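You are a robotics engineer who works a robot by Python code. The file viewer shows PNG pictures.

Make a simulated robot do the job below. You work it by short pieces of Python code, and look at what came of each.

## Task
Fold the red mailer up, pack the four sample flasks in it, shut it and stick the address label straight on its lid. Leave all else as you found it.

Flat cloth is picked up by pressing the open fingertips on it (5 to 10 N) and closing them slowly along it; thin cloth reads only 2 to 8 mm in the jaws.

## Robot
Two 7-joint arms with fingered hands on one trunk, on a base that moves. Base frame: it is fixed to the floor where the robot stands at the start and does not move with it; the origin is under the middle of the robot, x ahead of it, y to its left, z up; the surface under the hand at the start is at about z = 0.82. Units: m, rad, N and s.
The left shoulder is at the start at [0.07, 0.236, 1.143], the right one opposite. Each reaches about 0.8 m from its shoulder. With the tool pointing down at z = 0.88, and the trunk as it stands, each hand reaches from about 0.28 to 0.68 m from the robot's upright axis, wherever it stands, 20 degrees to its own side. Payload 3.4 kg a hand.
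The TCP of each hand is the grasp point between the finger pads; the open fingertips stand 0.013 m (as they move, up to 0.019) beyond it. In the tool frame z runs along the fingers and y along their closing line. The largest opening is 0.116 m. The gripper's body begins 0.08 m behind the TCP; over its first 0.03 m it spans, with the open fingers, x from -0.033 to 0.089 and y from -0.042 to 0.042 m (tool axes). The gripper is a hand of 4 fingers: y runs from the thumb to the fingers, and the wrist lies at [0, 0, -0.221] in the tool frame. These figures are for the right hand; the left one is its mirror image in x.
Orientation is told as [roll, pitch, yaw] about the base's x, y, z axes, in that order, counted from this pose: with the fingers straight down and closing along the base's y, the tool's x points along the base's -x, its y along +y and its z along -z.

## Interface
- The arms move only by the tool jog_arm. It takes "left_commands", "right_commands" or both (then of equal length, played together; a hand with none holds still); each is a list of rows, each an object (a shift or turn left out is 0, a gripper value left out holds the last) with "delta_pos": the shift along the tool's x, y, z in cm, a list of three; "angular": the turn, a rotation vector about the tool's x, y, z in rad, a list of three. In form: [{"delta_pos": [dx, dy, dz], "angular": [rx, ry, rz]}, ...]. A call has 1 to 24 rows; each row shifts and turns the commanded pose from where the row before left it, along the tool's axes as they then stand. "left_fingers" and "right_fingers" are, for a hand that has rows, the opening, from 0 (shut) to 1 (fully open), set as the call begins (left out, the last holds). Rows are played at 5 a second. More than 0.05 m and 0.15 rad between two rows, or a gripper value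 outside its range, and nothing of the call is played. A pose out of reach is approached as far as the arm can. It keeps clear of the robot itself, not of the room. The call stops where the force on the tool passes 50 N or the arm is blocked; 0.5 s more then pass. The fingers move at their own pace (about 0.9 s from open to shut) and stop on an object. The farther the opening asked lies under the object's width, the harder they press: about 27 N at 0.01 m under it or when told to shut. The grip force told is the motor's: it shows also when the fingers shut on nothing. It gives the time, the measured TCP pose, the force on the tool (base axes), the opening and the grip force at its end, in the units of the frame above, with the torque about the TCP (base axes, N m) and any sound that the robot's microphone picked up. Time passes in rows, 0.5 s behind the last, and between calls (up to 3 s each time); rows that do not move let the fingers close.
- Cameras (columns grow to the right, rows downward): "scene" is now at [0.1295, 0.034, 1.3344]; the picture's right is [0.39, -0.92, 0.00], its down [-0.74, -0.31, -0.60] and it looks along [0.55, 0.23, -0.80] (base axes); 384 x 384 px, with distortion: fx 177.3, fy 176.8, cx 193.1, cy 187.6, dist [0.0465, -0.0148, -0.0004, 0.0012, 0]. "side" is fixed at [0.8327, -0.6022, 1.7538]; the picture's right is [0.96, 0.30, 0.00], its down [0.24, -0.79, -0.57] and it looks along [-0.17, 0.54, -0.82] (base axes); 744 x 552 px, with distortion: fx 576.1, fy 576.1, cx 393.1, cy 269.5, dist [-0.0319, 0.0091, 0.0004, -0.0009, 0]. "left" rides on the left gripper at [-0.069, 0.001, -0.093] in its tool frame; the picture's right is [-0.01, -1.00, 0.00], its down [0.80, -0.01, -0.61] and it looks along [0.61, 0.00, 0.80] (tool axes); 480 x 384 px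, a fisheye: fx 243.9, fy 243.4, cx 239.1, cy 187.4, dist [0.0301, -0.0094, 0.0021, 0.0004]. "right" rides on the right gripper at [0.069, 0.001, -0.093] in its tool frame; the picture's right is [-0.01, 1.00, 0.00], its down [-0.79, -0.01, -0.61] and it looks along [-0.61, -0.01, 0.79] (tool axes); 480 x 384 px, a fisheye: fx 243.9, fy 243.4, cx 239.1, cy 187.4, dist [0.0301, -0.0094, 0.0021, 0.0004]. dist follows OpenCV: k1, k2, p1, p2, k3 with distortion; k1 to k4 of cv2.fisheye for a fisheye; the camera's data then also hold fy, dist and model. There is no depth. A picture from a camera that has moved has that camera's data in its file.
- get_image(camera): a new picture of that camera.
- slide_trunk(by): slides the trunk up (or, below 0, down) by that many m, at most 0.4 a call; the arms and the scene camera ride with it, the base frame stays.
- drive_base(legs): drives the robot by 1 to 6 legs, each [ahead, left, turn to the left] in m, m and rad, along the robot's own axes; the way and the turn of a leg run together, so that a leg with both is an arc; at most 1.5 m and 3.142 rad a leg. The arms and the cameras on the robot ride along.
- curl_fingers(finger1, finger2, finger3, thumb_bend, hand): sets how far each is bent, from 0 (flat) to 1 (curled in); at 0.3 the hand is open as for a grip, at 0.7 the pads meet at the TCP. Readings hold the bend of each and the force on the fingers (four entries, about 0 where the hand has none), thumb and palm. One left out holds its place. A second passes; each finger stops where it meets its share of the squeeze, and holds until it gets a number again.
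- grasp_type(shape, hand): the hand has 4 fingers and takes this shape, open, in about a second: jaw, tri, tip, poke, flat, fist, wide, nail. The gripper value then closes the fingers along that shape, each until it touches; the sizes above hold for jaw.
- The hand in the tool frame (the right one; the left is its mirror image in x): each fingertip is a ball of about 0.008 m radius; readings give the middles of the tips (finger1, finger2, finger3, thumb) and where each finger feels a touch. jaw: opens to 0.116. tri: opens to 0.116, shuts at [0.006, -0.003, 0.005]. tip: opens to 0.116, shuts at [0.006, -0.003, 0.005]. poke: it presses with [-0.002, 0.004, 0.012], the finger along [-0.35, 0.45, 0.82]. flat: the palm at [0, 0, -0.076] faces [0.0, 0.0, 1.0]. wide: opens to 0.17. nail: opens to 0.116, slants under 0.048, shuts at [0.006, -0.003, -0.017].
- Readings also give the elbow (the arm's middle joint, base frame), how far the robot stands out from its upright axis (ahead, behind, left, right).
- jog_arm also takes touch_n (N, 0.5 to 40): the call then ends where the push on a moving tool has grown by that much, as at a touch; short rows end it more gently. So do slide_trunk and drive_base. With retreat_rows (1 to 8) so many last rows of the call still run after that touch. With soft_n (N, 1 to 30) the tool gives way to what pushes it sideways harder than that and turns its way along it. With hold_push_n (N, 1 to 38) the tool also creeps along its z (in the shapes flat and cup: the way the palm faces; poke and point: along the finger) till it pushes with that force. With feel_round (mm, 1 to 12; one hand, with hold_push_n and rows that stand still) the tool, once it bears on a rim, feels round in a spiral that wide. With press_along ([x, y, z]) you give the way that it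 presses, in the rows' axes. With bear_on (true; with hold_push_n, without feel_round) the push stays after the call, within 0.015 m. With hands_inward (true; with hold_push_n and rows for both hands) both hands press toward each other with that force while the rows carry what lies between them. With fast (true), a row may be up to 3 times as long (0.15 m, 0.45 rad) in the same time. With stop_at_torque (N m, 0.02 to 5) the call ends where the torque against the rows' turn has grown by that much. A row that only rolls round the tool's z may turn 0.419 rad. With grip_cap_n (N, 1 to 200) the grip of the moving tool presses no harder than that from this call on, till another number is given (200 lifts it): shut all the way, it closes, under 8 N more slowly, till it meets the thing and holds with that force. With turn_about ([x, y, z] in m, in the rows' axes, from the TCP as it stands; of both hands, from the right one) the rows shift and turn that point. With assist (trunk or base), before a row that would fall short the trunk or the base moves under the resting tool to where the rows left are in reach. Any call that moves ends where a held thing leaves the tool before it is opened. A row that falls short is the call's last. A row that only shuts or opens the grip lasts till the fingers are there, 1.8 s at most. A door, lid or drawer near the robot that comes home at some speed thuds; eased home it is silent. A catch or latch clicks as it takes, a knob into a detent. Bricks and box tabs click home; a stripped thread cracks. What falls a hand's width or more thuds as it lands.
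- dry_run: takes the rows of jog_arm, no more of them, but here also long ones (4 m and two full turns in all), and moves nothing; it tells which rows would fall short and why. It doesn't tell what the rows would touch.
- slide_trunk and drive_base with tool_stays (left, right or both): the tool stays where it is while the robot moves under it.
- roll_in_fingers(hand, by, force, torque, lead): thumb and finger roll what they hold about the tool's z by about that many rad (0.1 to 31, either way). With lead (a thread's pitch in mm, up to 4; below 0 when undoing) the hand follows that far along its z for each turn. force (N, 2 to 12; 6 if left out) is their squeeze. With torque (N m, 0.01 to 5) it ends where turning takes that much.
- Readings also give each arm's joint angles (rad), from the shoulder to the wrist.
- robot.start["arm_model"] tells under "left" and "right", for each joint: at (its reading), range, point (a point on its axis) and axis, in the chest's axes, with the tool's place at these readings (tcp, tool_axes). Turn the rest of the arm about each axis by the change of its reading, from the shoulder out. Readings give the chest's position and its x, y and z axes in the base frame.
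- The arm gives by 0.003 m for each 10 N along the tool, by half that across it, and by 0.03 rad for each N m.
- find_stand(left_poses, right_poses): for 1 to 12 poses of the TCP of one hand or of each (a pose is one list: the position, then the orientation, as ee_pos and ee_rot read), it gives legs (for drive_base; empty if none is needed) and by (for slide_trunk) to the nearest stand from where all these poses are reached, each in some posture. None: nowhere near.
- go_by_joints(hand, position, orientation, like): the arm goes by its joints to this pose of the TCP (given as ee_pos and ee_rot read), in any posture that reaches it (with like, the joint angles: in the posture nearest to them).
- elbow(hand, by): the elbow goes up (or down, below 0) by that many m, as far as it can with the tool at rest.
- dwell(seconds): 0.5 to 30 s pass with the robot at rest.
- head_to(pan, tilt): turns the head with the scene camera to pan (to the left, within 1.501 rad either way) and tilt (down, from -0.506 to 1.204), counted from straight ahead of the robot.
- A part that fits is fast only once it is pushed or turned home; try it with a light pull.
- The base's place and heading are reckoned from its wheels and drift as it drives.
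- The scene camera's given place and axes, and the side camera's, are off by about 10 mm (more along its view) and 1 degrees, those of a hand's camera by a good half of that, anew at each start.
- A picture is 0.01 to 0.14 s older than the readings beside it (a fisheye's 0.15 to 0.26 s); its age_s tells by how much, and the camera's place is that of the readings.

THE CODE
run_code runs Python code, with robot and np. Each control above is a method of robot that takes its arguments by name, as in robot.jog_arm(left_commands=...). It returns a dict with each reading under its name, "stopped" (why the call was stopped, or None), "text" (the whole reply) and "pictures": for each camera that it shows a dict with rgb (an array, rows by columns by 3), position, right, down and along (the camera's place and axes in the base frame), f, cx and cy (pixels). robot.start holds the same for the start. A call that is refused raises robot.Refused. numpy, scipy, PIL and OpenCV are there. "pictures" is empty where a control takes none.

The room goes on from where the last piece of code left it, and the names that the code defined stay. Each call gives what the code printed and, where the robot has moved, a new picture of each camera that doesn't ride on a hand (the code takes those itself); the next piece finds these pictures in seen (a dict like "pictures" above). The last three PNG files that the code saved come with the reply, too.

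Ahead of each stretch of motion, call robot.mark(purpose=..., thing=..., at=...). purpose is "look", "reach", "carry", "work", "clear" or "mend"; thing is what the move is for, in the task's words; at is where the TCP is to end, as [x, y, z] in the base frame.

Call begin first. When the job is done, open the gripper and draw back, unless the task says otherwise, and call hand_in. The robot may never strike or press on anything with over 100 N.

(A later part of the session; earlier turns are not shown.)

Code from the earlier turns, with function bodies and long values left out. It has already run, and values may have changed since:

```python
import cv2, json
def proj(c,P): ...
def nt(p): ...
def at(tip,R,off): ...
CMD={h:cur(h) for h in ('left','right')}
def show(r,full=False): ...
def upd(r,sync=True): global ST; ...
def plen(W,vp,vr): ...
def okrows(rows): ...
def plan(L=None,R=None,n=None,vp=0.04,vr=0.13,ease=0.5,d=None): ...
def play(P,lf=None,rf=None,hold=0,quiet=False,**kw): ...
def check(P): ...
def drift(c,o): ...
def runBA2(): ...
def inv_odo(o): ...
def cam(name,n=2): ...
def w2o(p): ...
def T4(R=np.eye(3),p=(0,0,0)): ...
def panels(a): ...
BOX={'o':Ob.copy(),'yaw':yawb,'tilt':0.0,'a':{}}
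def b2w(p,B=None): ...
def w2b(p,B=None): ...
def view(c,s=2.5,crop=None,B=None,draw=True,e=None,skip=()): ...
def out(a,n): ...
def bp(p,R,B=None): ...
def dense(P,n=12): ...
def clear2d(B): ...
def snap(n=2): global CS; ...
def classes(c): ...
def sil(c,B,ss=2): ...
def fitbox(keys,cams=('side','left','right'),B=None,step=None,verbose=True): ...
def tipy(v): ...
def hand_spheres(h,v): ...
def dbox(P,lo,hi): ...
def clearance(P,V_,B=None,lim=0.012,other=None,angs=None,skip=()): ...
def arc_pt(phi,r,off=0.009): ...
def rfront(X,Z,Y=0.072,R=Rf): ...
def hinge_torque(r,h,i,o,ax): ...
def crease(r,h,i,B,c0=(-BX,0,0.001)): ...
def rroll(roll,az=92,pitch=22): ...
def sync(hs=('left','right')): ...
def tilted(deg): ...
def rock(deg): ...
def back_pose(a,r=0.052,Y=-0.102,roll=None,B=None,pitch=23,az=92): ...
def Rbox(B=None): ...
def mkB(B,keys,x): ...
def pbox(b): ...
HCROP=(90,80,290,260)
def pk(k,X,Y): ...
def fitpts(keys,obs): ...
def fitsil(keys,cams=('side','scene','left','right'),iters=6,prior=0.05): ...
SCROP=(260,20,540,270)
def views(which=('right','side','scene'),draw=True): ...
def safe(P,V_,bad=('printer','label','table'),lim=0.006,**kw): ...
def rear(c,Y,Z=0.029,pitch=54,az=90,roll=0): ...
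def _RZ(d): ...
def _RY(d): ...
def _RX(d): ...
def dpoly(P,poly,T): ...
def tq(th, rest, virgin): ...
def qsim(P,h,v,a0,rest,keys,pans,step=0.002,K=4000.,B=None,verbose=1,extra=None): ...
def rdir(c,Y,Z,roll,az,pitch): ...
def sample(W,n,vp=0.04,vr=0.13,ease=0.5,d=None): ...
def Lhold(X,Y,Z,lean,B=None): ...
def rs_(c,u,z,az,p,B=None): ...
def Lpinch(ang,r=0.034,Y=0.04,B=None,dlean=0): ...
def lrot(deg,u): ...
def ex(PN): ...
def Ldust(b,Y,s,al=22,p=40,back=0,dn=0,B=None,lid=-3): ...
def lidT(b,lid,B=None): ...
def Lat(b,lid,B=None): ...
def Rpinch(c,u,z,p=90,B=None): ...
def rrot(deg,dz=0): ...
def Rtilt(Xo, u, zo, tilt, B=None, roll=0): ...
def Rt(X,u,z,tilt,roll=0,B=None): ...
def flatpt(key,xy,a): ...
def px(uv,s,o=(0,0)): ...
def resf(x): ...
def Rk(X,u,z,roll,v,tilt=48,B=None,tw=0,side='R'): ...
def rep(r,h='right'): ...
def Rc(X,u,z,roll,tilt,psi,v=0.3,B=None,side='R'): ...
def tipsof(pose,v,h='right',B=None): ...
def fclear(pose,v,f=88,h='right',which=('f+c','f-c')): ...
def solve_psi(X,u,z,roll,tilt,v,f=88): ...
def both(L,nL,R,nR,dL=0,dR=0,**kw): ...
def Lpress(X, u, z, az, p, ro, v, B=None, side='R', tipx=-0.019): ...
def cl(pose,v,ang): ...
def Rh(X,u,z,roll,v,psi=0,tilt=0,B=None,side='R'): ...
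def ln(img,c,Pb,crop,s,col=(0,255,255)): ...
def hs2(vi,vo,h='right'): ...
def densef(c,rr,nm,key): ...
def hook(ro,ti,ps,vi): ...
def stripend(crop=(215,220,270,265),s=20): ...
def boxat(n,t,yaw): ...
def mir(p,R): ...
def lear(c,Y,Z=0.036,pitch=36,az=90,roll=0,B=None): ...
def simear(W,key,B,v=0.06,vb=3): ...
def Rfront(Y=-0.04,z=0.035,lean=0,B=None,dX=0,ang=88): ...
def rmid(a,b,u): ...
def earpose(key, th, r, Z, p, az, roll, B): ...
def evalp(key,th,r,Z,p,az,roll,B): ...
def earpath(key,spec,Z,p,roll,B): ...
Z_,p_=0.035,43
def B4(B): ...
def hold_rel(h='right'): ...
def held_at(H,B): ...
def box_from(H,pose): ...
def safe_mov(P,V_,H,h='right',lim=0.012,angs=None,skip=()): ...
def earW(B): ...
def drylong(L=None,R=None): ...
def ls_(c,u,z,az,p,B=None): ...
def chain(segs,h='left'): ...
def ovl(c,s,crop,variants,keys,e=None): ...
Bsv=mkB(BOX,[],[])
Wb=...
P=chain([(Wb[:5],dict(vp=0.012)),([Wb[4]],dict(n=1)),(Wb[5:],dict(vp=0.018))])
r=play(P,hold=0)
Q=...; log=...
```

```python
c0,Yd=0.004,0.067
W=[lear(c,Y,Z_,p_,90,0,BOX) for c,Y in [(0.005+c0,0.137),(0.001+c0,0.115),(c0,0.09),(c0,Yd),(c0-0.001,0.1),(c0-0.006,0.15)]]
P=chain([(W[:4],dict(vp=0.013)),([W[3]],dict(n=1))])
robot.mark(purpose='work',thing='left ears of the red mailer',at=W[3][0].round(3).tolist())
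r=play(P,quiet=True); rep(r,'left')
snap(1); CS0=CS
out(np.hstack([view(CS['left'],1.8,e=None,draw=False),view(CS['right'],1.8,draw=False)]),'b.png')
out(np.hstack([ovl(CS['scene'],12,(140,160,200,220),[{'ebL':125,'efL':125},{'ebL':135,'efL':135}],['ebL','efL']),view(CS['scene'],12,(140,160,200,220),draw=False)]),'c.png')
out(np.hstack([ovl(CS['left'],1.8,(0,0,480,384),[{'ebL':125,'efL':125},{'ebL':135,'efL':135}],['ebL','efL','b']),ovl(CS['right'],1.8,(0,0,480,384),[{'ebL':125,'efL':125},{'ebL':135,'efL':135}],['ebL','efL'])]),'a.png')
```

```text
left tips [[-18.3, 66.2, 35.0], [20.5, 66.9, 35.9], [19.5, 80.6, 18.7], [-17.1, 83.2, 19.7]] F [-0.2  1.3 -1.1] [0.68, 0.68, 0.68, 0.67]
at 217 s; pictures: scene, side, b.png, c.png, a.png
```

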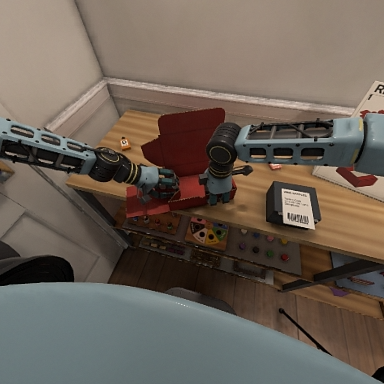

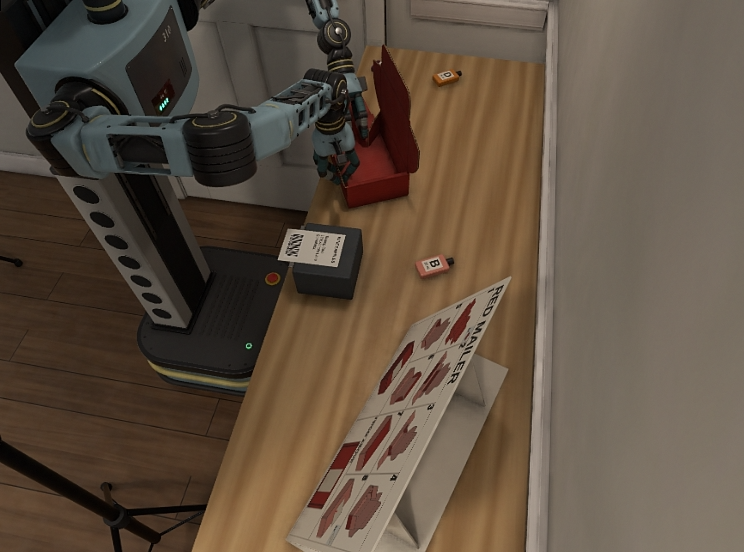

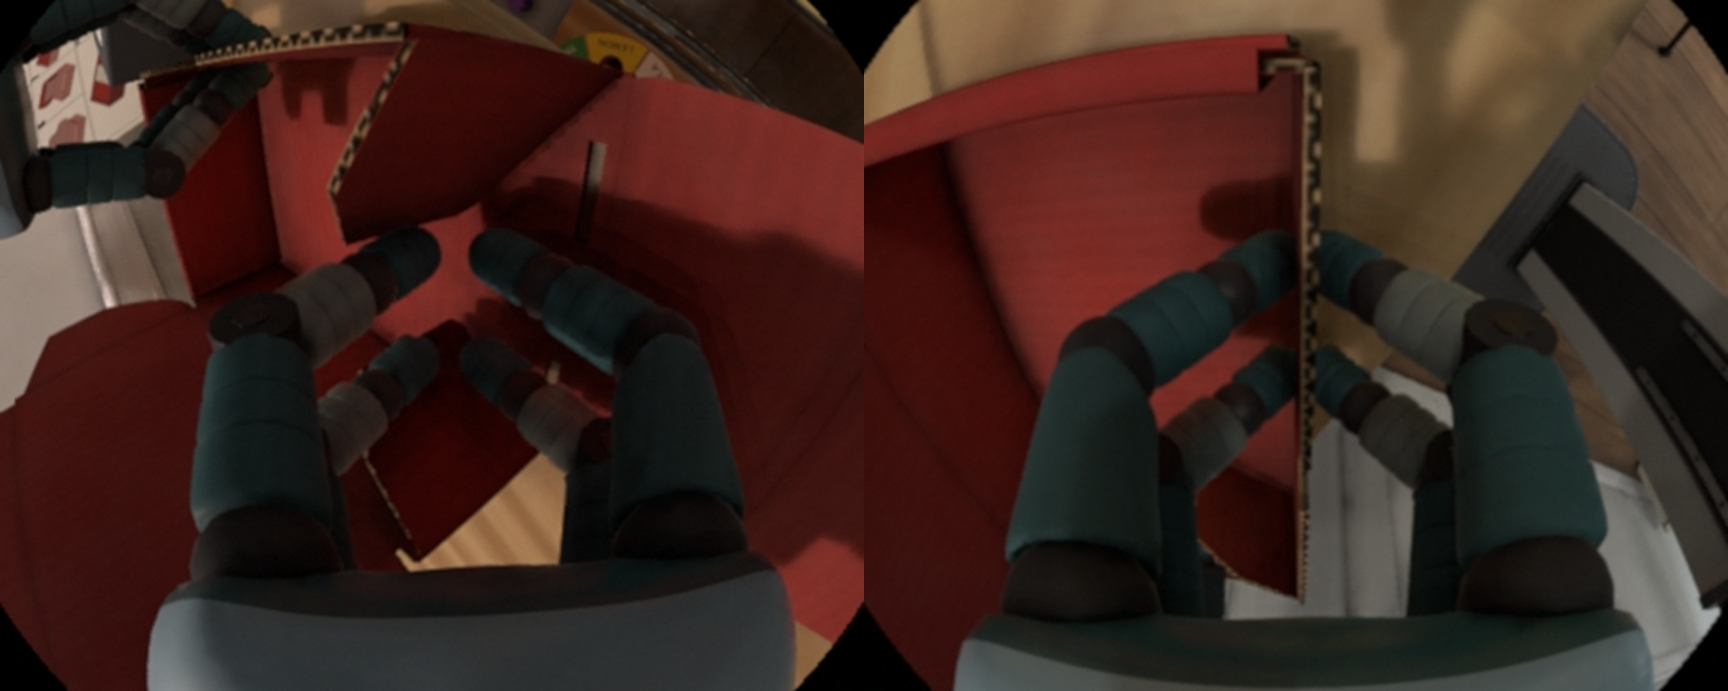

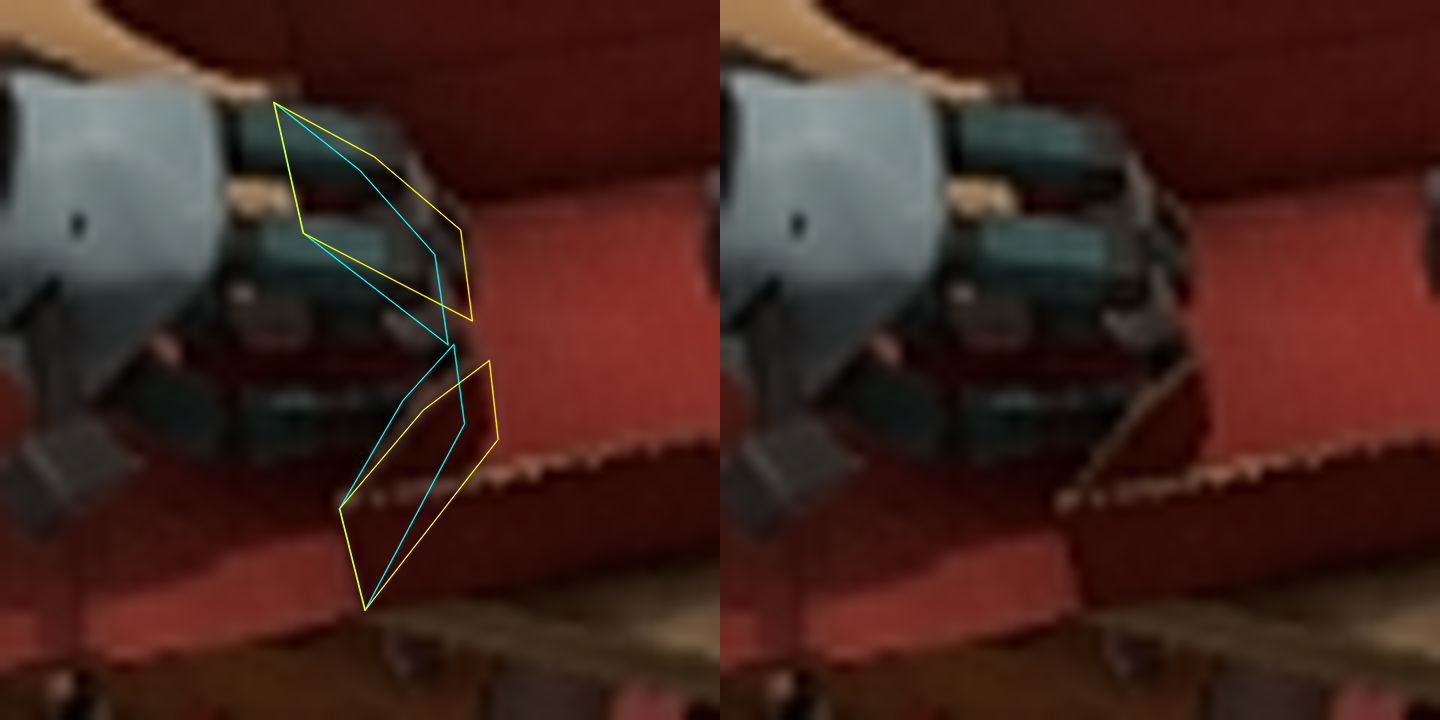

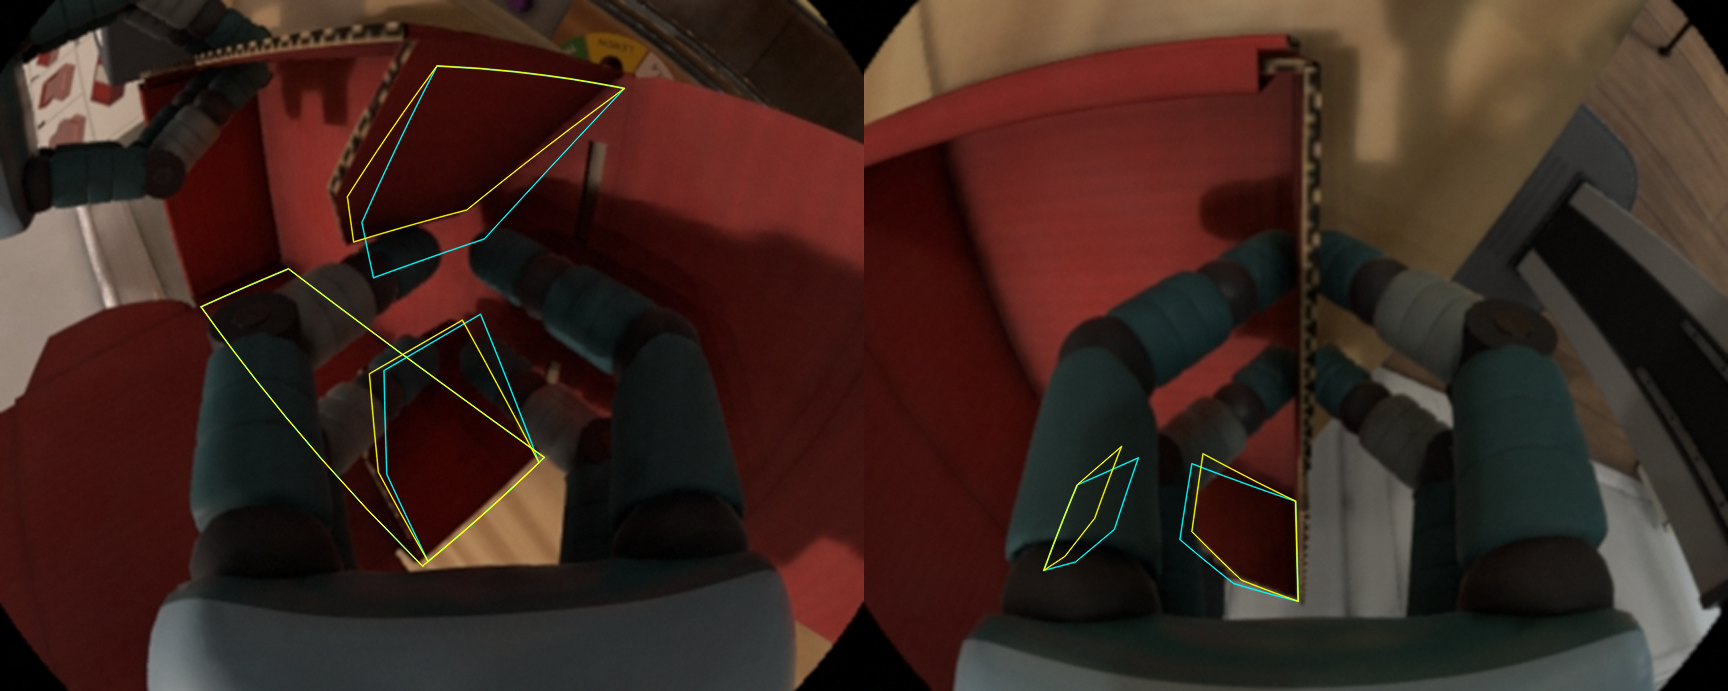

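```python
BOX['a'].update(efL=74,ebL=74)
Wout=[lear(0.003,0.10,Z_,p_,90,0,BOX),lear(-0.005,0.15,0.042,41,90,0,BOX),ls_(-0.06,0.197,0.068,90,33),ls_(-0.108,0.222,0.035,90,24),ls_(-0.108,0.225,-0.035,90,18),ls_(-0.085,0.218,-0.054,90,18),ls_(-0.04,0.208,-0.054,90,18)]
Pout=plan(L=Wout,vp=0.024,ease=0.4)
check(Pout)
n=len(Pout['left']); 
safe(Pout,{'left':[0.06]*6+[0.3]*30,'right':0.02},show=0.012,skip=('efL','ebL'))
print([nt(p-0.221*R[:,2]).tolist()[1] for p,R in Pout['left']])
LIFT=[(-0.038,0.200,-0.01,90,18),(-0.035,0.180,0.038,90,18),(-0.032,0.154,0.083,90,24),(-0.03,0.117,0.111,90,36),(-0.03,0.091,0.111,90,50),(-0.03,0.071,0.098,90,61),(-0.03,0.069,0.07,90,74),(-0.03,0.069,0.052,90,79),(-0.03,0.076,0.035,90,85)]
sv=CMD['left']; CMD['left']=Wout[-1]; Q=plan(L=[ls_(*a) for a in LIFT],vp=0.008,vr=0.06,ease=0); CMD['left']=sv
log,rest=qsim([Wout[-1]]+Q['left'],'left',0.3,BOX['a'],{},['oL','sL','jL'],['oL','sL','iL'],verbose=2)
safe(Q,{'left':0.3,'right':0.02},angs=[{k:l[k] for k in('oL','sL','iL')} for l in log[1:]],skip=('oL','sL','iL'),show=0.008)
```

```text
16 rows: every row is in reach
{'l table:f-cmid': (0.0078, 1), 'l table:f-ctip': (0.0107, 0), 'l table:f-omid': (0.0078, 1), 'l table:f-otip': (0.0107, 0), 'l base:f-cmid': (0.0077, 0), 'l base:f-ctip': (0.0082, 0), 'l base:f-omid': (0.0077, 0), 'l base:f-otip': (0.0082, 0), 'l oL:f-cmid': (0.0053, 1), 'l oL:f-ctip': (0.0082, 1), 'l oL:f-omid': (0.0053, 1), 'l oL:f-otip': (0.0082, 1), 'hands': (0.0843, 0, 'f+cmid', 'f-oprox'), 'l sL:f-cmid': (0.0061, 1), 'l sL:f-omid': (0.0061, 1), 'l iL:f-cmid': (0.0065, 2), 'l iL:f-omid': (0.0065, 2), 'l iL:f-otip': (0.0074, 7), 'l iL:f+omid': (0.0071, 14), 'l iL:f+oprox': (0.0096, 15), 'l iL:f+cprox': (0.0105, 15), 'l iL:f+cmid': (0.0071, 15)}
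[0.4453, 0.4615, 0.483, 0.5029, 0.5178, 0.5321, 0.5433, 0.5505, 0.5544, 0.5582, 0.5612, 0.5639, 0.5668, 0.5709, 0.5756, 0.5804]
0 {'oL': 0, 'sL': 0, 'jL': 0} {}
2 {'oL': 3, 'sL': 1, 'jL': 1} {'iL:f+cmid': 0.1, 'iL:f+omid': 0.1}
4 {'oL': 8, 'sL': 4, 'jL': 3} {'iL:f+cmid': 0.3, 'iL:f+omid': 0.3}
6 {'oL': 13, 'sL': 6, 'jL': 6} {'iL:f+cmid': 0.4, 'iL:f+omid': 0.4}
8 {'oL': 18, 'sL': 9, 'jL': 8} {'iL:f+cmid': 0.6, 'iL:f+omid': 0.6}
10 {'oL': 23, 'sL': 12, 'jL': 10} {'iL:f+cmid': 0.8, 'iL:f+omid': 0.8}
12 {'oL': 29, 'sL': 12, 'jL': 11} {'iL:f+cmid': 0.8, 'iL:f+omid': 0.8}
14 {'oL': 39, 'sL': 9, 'jL': 8} {'iL:f+cmid': 0.5, 'iL:f+omid': 0.5}
16 {'oL': 50, 'sL': 5, 'jL': 4} {'iL:f+cmid': 0.7, 'iL:f+ctip': 0.5, 'iL:f+omid': 0.7, 'iL:f+otip': 0.5}
18 {'oL': 59, 'sL': 4, 'jL': 3} {'iL:f+ctip': 0.6, 'iL:f+otip': 0.6}
20 {'oL': 67, 'sL': 5, 'jL': 4} {'iL:f+ctip': 0.6, 'iL:f+otip': 0.6}
22 {'oL': 75, 'sL': 6, 'jL': 5} {'iL:f+ctip': 0.6, 'iL:f+otip': 0.6}
24 {'oL': 82, 'sL': 6, 'jL': 5} {'iL:f+ctip': 0.5, 'iL:f+otip': 0.5}
26 {'oL': 89, 'sL': 6, 'jL': 5} {'iL:f+ctip': 0.5, 'iL:f+otip': 0.5}
28 {'oL': 95, 'sL': 6, 'jL': 5} {'iL:f+ctip': 0.5, 'iL:f+otip': 0.5}
30 {'oL': 103, 'sL': 6, 'jL': 5} {'iL:f+ctip': 0.5, 'iL:f+otip': 0.5}
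32 {'oL': 111, 'sL': 6, 'jL': 5} {'iL:f+ctip': 0.6, 'iL:f+otip': 0.6}
34 {'oL': 117, 'sL': 4, 'jL': 3} {'iL:f+ctip': 0.6, 'iL:f+otip': 0.6}
36 {'oL': 125, 'sL': 3, 'jL': 1} {'iL:f+ctip': 0.8, 'iL:f+otip': 0.8}
38 {'oL': 134, 'sL': 0, 'jL': 0} {'oL:f+ctip': 0.9, 'oL:f+otip': 0.9, 'sL:f+ctip': 0.1, 'sL:f+otip': 0.1}
40 {'oL': 142, 'sL': 0, 'jL': 0} {'oL:f+ctip': 2.9, 'oL:f+otip': 2.9}
rest {'oL': 84}
{'hands': (0.0408, 34, 'f+cmid', 'lug'), 'l table:f+otip': (0.0048, 6), 'l table:f-otip': (-0.0005, 13), 'l table:f-omid': (0.0026, 13), 'l efL:f-ctip': (-0.0014, 34), 'l efL:f-cmid': (0.0053, 35), 'l efL:f-otip': (-0.008, 37), 'l efL:f-omid': (-0.0045, 37)}
at 217 s; pictures: scene, side
```

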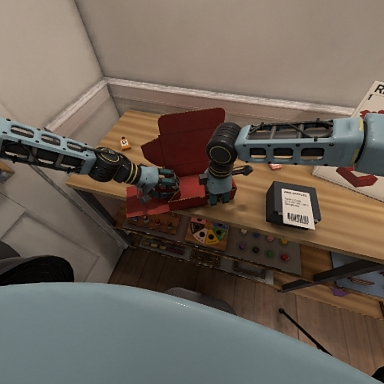

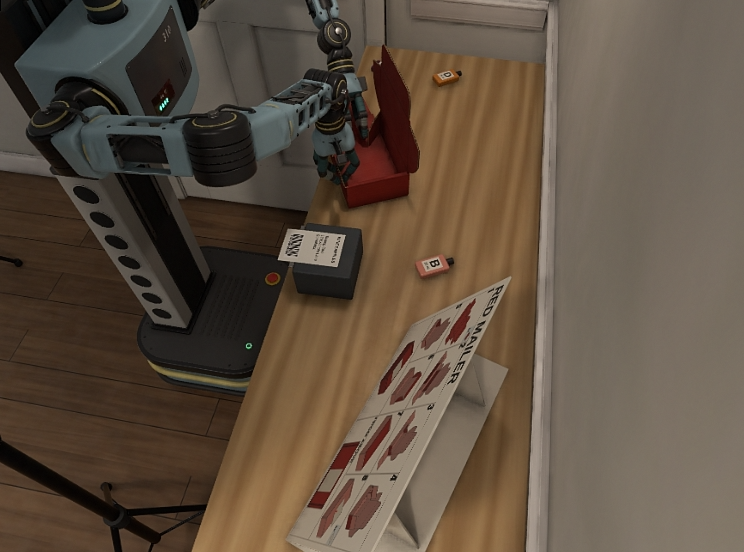

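```python
def stopL(PN): return np.array([min(0,PN['oL'][0][1][1]-0.1058)*3])
LIFT=[(-0.042,0.206,-0.01,90,18),(-0.041,0.195,0.035,90,18),(-0.037,0.176,0.068,90,21),(-0.033,0.150,0.093,90,26),(-0.03,0.117,0.111,90,36),(-0.03,0.091,0.111,90,50),(-0.03,0.071,0.098,90,61),(-0.03,0.069,0.07,90,74),(-0.03,0.069,0.052,90,79),(-0.03,0.076,0.035,90,85)]
sv=CMD['left']; CMD['left']=Wout[-1]; Q=plan(L=[ls_(*a) for a in LIFT],vp=0.008,vr=0.06,ease=0); CMD['left']=sv
log,rest=qsim([Wout[-1]]+Q['left'],'left',0.3,BOX['a'],{},['oL','sL','jL'],['oL','sL','iL'],verbose=2,extra=stopL)
safe(Q,{'left':0.3,'right':0.02},angs=[{k:l[k] for k in('oL','sL','iL')} for l in log[1:]],skip=('oL','sL','iL','efL','ebL'),show=0.012)
print([ (i,tipsof(Q['left'][i],0.3,'left')[0][1:],tipsof(Q['left'][i],0.3,'left')[3][1:]) for i in range(20,len(Q['left']),2)])
```

```text
0 {'oL': 0, 'sL': 0, 'jL': 0} {}
2 {'oL': 1, 'sL': 2, 'jL': 2} {'iL:f+cmid': 7.0, 'iL:f+omid': 7.0}
4 {'oL': 5, 'sL': 5, 'jL': 4} {'iL:f+cmid': 8.8, 'iL:f+omid': 8.8}
6 {'oL': 12, 'sL': 6, 'jL': 6} {'iL:f+cmid': 0.5, 'iL:f+omid': 0.7}
8 {'oL': 16, 'sL': 9, 'jL': 8} {'iL:f+cmid': 0.5, 'iL:f+omid': 0.7}
10 {'oL': 20, 'sL': 11, 'jL': 10} {'iL:f+cmid': 0.4, 'iL:f+omid': 0.9}
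12 {'oL': 23, 'sL': 14, 'jL': 13} {'iL:f+cmid': 0.2, 'iL:f+omid': 1.8}
14 {'oL': 31, 'sL': 13, 'jL': 12} {'iL:f+cmid': 0.8, 'iL:f+omid': 0.8}
16 {'oL': 41, 'sL': 10, 'jL': 7} {'iL:f+cmid': 34.2, 'iL:f+ctip': 8.7, 'iL:f+omid': 34.2, 'iL:f+otip': 8.7}
18 {'oL': 54, 'sL': 5, 'jL': 4} {'iL:f+ctip': 0.6, 'iL:f+otip': 0.6}
20 {'oL': 62, 'sL': 5, 'jL': 4} {'iL:f+ctip': 0.6, 'iL:f+otip': 0.6}
22 {'oL': 71, 'sL': 6, 'jL': 5} {'iL:f+ctip': 0.6, 'iL:f+otip': 0.6}
24 {'oL': 79, 'sL': 6, 'jL': 5} {'iL:f+ctip': 0.6, 'iL:f+otip': 0.6}
26 {'oL': 86, 'sL': 6, 'jL': 5} {'iL:f+ctip': 0.5, 'iL:f+otip': 0.5}
28 {'oL': 91, 'sL': 8, 'jL': 7} {'iL:f+ctip': 0.7, 'iL:f+otip': 0.7}
30 {'oL': 91, 'sL': 16, 'jL': 14} {'iL:f+ctip': 1.4, 'iL:f+otip': 1.4}
32 {'oL': 91, 'sL': 30, 'jL': 20} {'iL:f+ctip': 1.9, 'iL:f+otip': 1.9}
34 {'oL': 91, 'sL': 52, 'jL': 13} {'iL:f+ctip': 1.3, 'iL:f+otip': 1.3}
36 {'oL': 91, 'sL': 73, 'jL': 12} {'iL:f+ctip': 1.5, 'iL:f+otip': 1.5}
38 {'oL': 87, 'sL': 101, 'jL': 12} {'oL:f-ctip': 0.7, 'oL:f-otip': 0.7, 'iL:f+ctip': 1.4, 'iL:f+otip': 1.4}
40 {'oL': 80, 'sL': 123, 'jL': 13} {'oL:f-ctip': 1.2, 'oL:f-otip': 1.2, 'iL:f+ctip': 1.1, 'iL:f+otip': 1.1}
41 {'oL': 70, 'sL': 134, 'jL': 13} {'oL:f-ctip': 1.0, 'oL:f-otip': 1.0, 'iL:f+ctip': 1.0, 'iL:f+otip': 1.0}
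rest {'oL': 33, 'sL': 76}
{'hands': (0.0408, 35, 'f+cmid', 'lug'), 'l table:f-otip': (0.0101, 13), 'l f:f+ctip': (0.0096, 40), 'l f:f+cmid': (0.0087, 40)}
[(20, [150, 93], [172, 47]), (22, [136, 102], [162, 58]), (24, [122, 110], [150, 68]), (26, [108, 112], [141, 73]), (28, [96, 112], [133, 77]), (30, [82, 108], [124, 78]), (32, [71, 99], [115, 74]), (34, [70, 86], [117, 66]), (36, [69, 70], [118, 56]), (38, [69, 52], [119, 42]), (40, [76, 35], [127, 31])]
at 217 s; pictures: none, as the robot has not moved
```

```python
EP=np.array([[-0.058,0.1036,z] for z in(0.0615,0.058,0.05,0.04,0.03,0.015)])
def stopL(PN):
    o=PN['oL'][0][1][1]
    return np.r_[min(0,o-0.1058)*3 if PN['oL'][0][1][2]>0.03 else 0,np.minimum(0,dpoly(EP,*PN['sL'])-0.001),np.minimum(0,dpoly(EP,*PN['iL'])-0.001)]
def lo_(c,u,z,p,v,B=None): return bp(*mir(*at([c,-u,z],rroll(0,90,min(p,89.9)),[0,-tipy(v),0.005])),B)   # by the outer (lower) tips
LIFT=[(-0.042,0.206,-0.01,90,18),(-0.041,0.195,0.035,90,18),(-0.037,0.176,0.068,90,21),(-0.033,0.150,0.093,90,26),(-0.03,0.117,0.111,90,36),(-0.03,0.091,0.111,90,50)]
WA=[ls_(*a) for a in LIFT]+[lo_(-0.03,0.1175,0.070,60,0.3),lo_(-0.03,0.116,0.055,70,0.3),lo_(-0.03,0.116,0.042,78,0.3)]
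WB=[lo_(-0.03,0.116,0.036,84,0.15),lo_(-0.03,0.116,0.026,88,0.15)]
WC=[lo_(-0.03,0.116,0.020,90,0.05)]
sv=CMD['left']; CMD['left']=Wout[-1]; QA=plan(L=WA,vp=0.008,vr=0.06,ease=0)['left']; CMD['left']=QA[-1]; QB=plan(L=WB,n=6,ease=0)['left']; CMD['left']=QB[-1]; QC=plan(L=WC,n=4,ease=0)['left']; CMD['left']=sv
vs=[0.3]*(len(QA)+1)+[0.26,0.22,0.18,0.15,0.15,0.15]+[0.125,0.1,0.075,0.05]
log,rest=qsim([Wout[-1]]+QA+QB+QC,'left',vs,BOX['a'],{},['oL','sL','jL'],['oL','sL','iL'],verbose=2,extra=stopL)
safe({'left':QA+QB+QC},{'left':vs[1:],'right':0.02},angs=[{k:l[k] for k in('oL','sL','iL')} for l in log[1:]],skip=('oL','sL','iL','efL','ebL'),show=0.012); print(len(QA))
```

```text
0 {'oL': 0, 'sL': 0, 'jL': 0} {}
2 {'oL': 1, 'sL': 2, 'jL': 2} {'iL:f+cmid': 7.0, 'iL:f+omid': 7.0}
4 {'oL': 7, 'sL': 4, 'jL': 3} {'iL:f+cmid': 1.1, 'iL:f+omid': 1.1}
6 {'oL': 12, 'sL': 6, 'jL': 6} {'iL:f+cmid': 0.5, 'iL:f+omid': 0.7}
8 {'oL': 16, 'sL': 9, 'jL': 8} {'iL:f+cmid': 0.5, 'iL:f+omid': 0.7}
10 {'oL': 20, 'sL': 11, 'jL': 10} {'iL:f+cmid': 0.4, 'iL:f+omid': 1.0}
12 {'oL': 23, 'sL': 14, 'jL': 13} {'iL:f+cmid': 0.1, 'iL:f+omid': 1.5}
14 {'oL': 32, 'sL': 13, 'jL': 12} {'iL:f+cmid': 0.8, 'iL:f+omid': 0.8}
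16 {'oL': 41, 'sL': 10, 'jL': 7} {'iL:f+cmid': 30.6, 'iL:f+ctip': 7.9, 'iL:f+omid': 30.6, 'iL:f+otip': 7.9}
18 {'oL': 54, 'sL': 5, 'jL': 4} {'iL:f+ctip': 0.6, 'iL:f+otip': 0.6}
20 {'oL': 63, 'sL': 5, 'jL': 4} {'iL:f+ctip': 0.6, 'iL:f+otip': 0.6}
22 {'oL': 71, 'sL': 6, 'jL': 5} {'iL:f+ctip': 0.6, 'iL:f+otip': 0.6}
24 {'oL': 79, 'sL': 6, 'jL': 5} {'iL:f+ctip': 0.6, 'iL:f+otip': 0.6}
26 {'oL': 86, 'sL': 6, 'jL': 5} {'iL:f+ctip': 0.5, 'iL:f+otip': 0.5}
28 {'oL': 91, 'sL': 9, 'jL': 8} {'iL:f+ctip': 0.8, 'iL:f+otip': 0.8}
30 {'oL': 91, 'sL': 17, 'jL': 15} {'iL:f+ctip': 1.4, 'iL:f+otip': 1.4}
32 {'oL': 91, 'sL': 35, 'jL': 18} {'iL:f+ctip': 1.9, 'iL:f+otip': 1.9}
34 {'oL': 91, 'sL': 61, 'jL': 12} {'iL:f+ctip': 1.4, 'iL:f+otip': 1.4}
36 {'oL': 90, 'sL': 87, 'jL': 12} {'oL:f-ctip': 0.3, 'oL:f-otip': 0.3, 'iL:f+ctip': 1.5, 'iL:f+otip': 1.5}
38 {'oL': 89, 'sL': 109, 'jL': 12} {'oL:f-ctip': 1.1, 'oL:f-otip': 1.1, 'iL:f+ctip': 1.3, 'iL:f+otip': 1.3}
40 {'oL': 90, 'sL': 125, 'jL': 14} {'iL:f+ctip': 2.0, 'iL:f+otip': 2.0}
42 {'oL': 91, 'sL': 137, 'jL': 19} {'iL:f+ctip': 2.6, 'iL:f+otip': 2.6}
44 {'oL': 91, 'sL': 139, 'jL': 23} {'iL:f+ctip': 2.4, 'iL:f+otip': 2.4}
46 {'oL': 91, 'sL': 138, 'jL': 34} {'iL:f+ctip': 2.2, 'iL:f+otip': 2.2}
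48 {'oL': 91, 'sL': 136, 'jL': 44} {'iL:f+ctip': 4.2, 'iL:f+otip': 4.2}
rest {'oL': 33, 'sL': 81}
{'hands': (0.0287, 47, 'wrist', 'wrist'), 'l table:f-otip': (0.0101, 13), 'l f:f+ctip': (0.0089, 47), 'l f:f+cmid': (0.0076, 47), 'l f:f+cprox': (0.0071, 47), 'l base:f+ctip': (0.01, 47), 'l base:f+otip': (0.01, 47)}
38
at 217 s; pictures: none, as the robot has not moved
```

```python
robot.mark(purpose='reach',thing='left side flap of the red mailer',at=Wout[-1][0].round(3).tolist())
r=play(Pout,quiet=True); rep(r,'left'); print(r['stopped'])
snap()
fitsil(['x','y','yaw','b','lid'])
out(np.hstack([view(CS['side'],3,SCROP),view(CS['scene'],750/180,HCROP)[:750]]),'a.png')
out(np.hstack([view(CS['left'],1.8,e=None),view(CS['right'],1.8)]),'b.png')
out(np.hstack([ovl(CS['scene'],12,(140,160,200,220),[{'ebL':70,'efL':70},{'ebL':80,'efL':80}],['ebL','efL']),view(CS['scene'],12,(140,160,200,220),draw=False)]),'c.png')
```

```text
left tips [[-58.8, 210.2, -67.2], [-20.1, 211.2, -66.5], [-21.0, 216.4, -87.8], [-57.6, 219.1, -88.3]] F [-0.2  0.2 -0.2] [0.68, 0.68, 0.68, 0.67]
None
box n,t [0.5165 0.2183] dz 0.0005 yaw rel 30.2 tilt 0.0 roll 0.0 {'f': 87.3, 'efL': 74.0, 'efR': 90.0, 'b': 88.2, 'lid': 1.2, 'ebR': 90.0, 'tuck': 0.0, 'oR': 90.0, 'sR': 90.0, 'iR': 180.0, 'dL': 0.0, 'oL': 0.0, 'ebL': 74.0}
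{'side': 172, 'scene': 153, 'left': 94, 'right': 47} rms 1.30
at 221 s; pictures: scene, side, a.png, b.png, c.png
```

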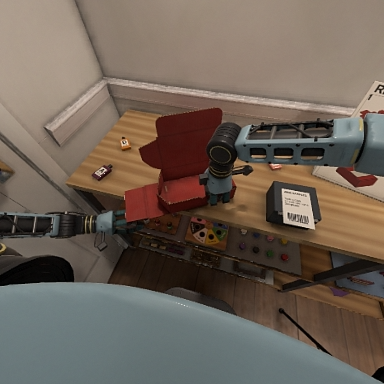

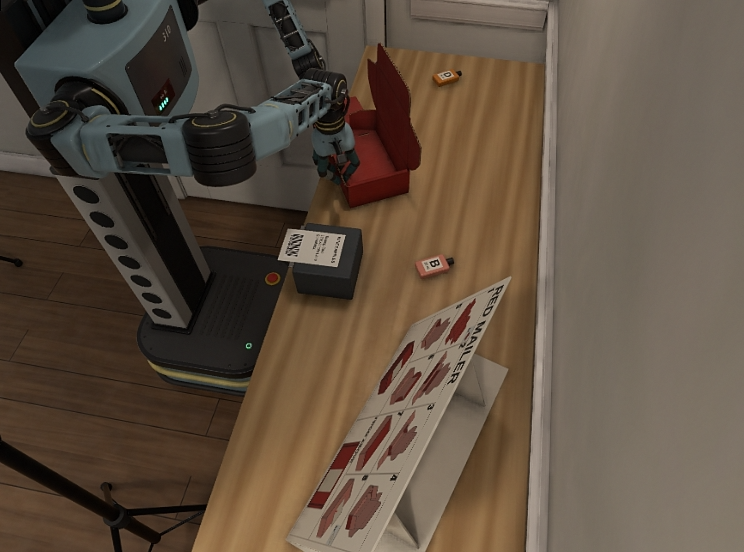

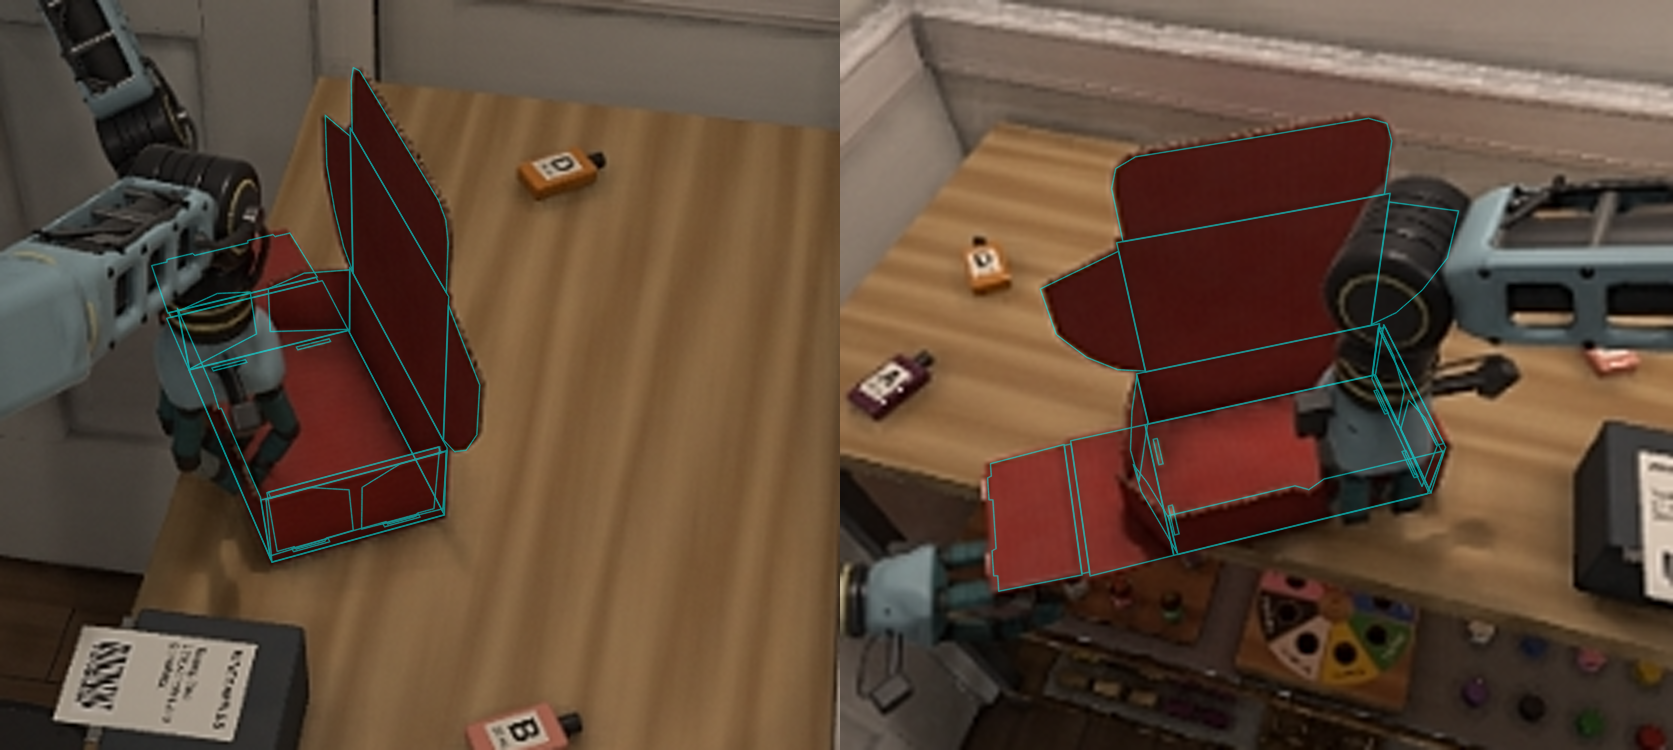

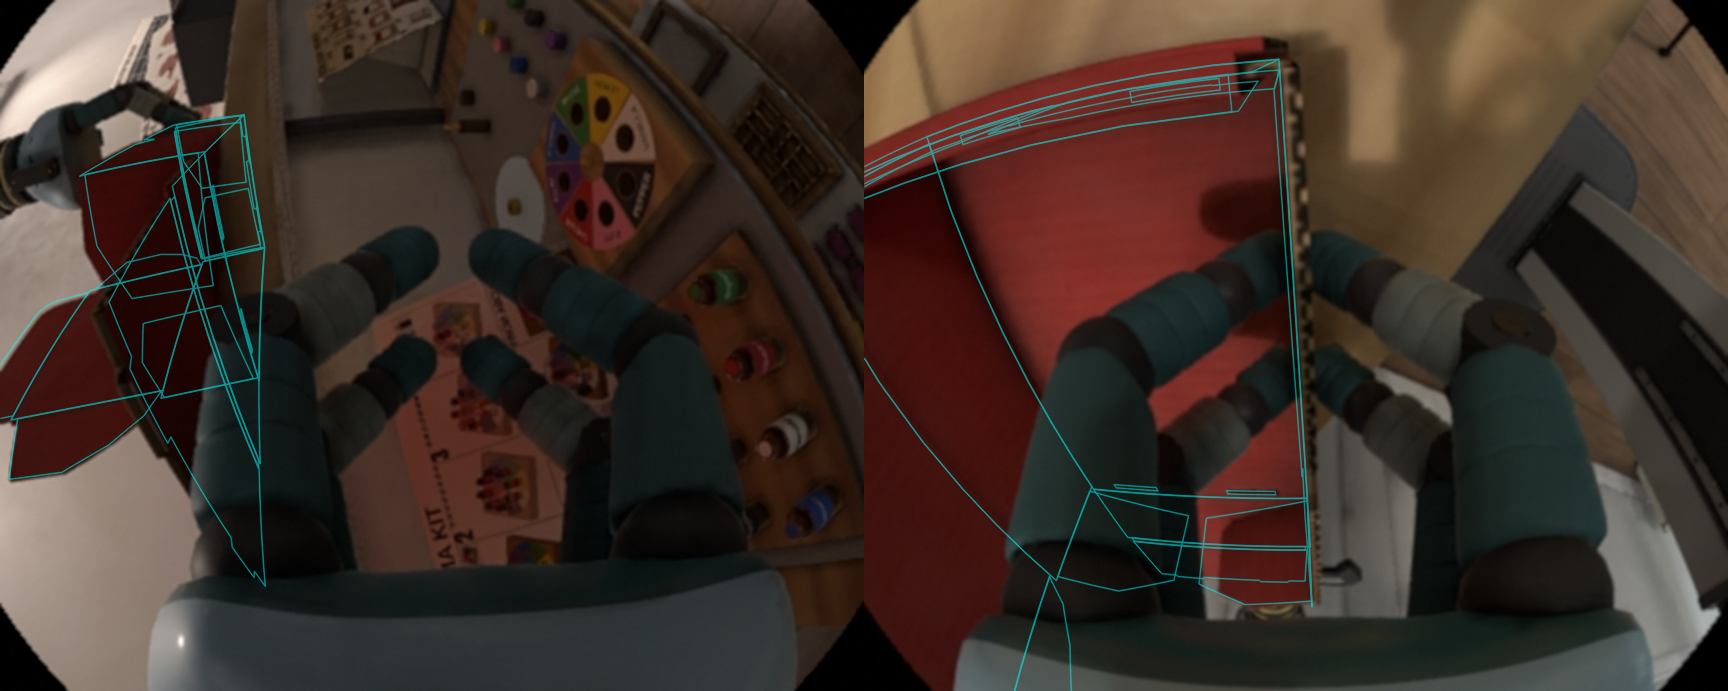

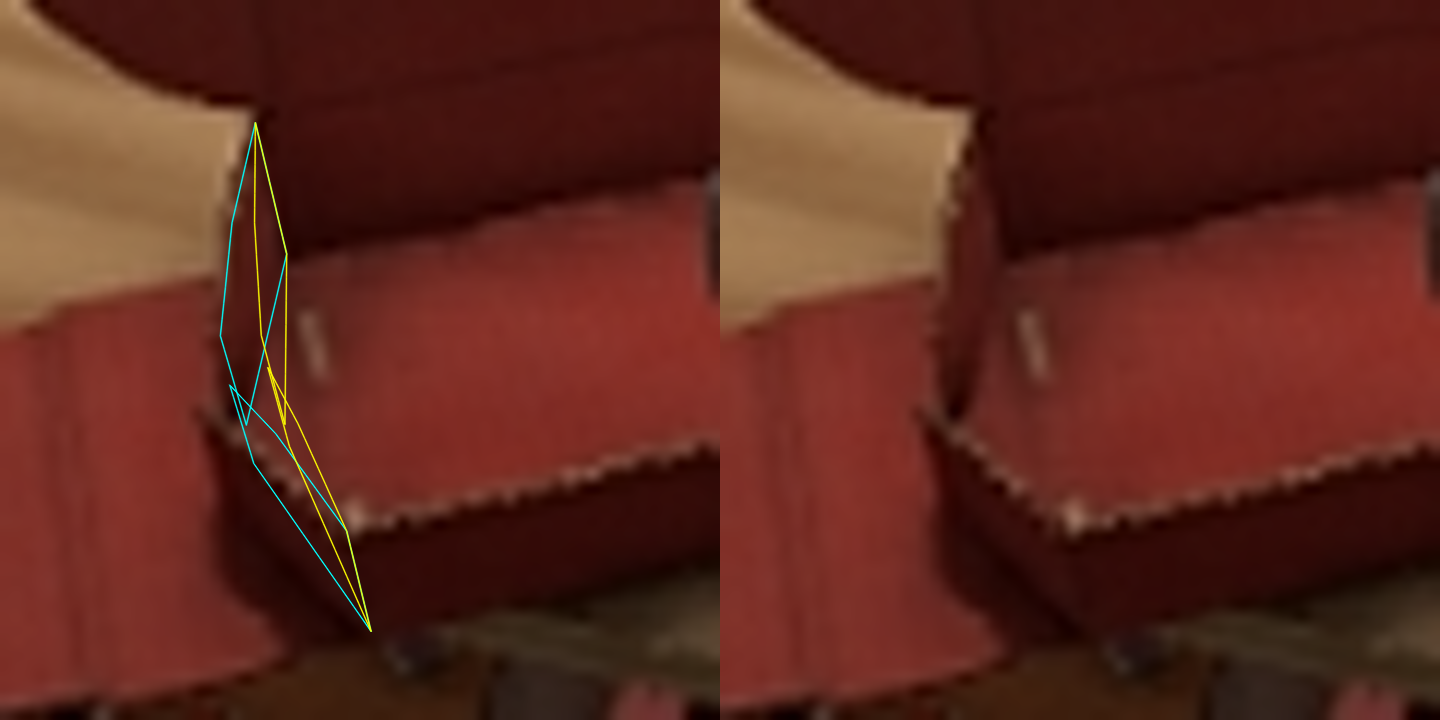

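```python
BOX['a'].update(efL=64,ebL=70)
W=[ls_(-0.041,0.206,-0.003,90,18)]
P=plan(L=W,vp=0.011)
safe(P,{'left':0.3,'right':0.02},skip=('oL','sL','iL','efL','ebL'),show=0.012)
robot.mark(purpose='work',thing='left side flap of the red mailer',at=W[-1][0].round(3).tolist())
r=play(P,lf=0.3,hold=2,quiet=True); rep(r,'left'); rep(r,'right'); print(r['stopped'])
CSa=CS; snap()
BOX['a'].update(oL=14,sL=7,iL=14)
out(np.hstack([view(CS['side'],3,SCROP),view(CS['scene'],750/180,HCROP)[:750]]),'a.png')
out(np.hstack([view(CS['left'],1.8,e=None),view(CS['right'],1.8)]),'b.png')
out(np.hstack([ovl(CS['scene'],10,(115,160,200,230),[{'ebL':70,'efL':64},{'ebL':80,'efL':80}],['ebL','efL']),view(CS['scene'],10,(115,160,200,230),draw=False)]),'c.png')
```

```text
{'hands': (0.2136, 4, 'f+ctip', 'f+otip')}
left tips [[-59.8, 205.6, -2.9], [-22.4, 205.7, -3.6], [-22.2, 221.1, -50.8], [-60.0, 222.5, -50.9]] F [-0.   0.1 -0.2] [0.58, 0.58, 0.58, 0.58]
right tips [[-75.6, -59.8, 37.9], [-74.6, -21.4, 37.7], [-63.3, -22.0, 39.1], [-63.3, -59.0, 37.7]] F [-0.4 -0.4  0.5] [0.71, 0.7, 0.72, 0.71]
None
at 223 s; pictures: scene, side, a.png, b.png, c.png
```

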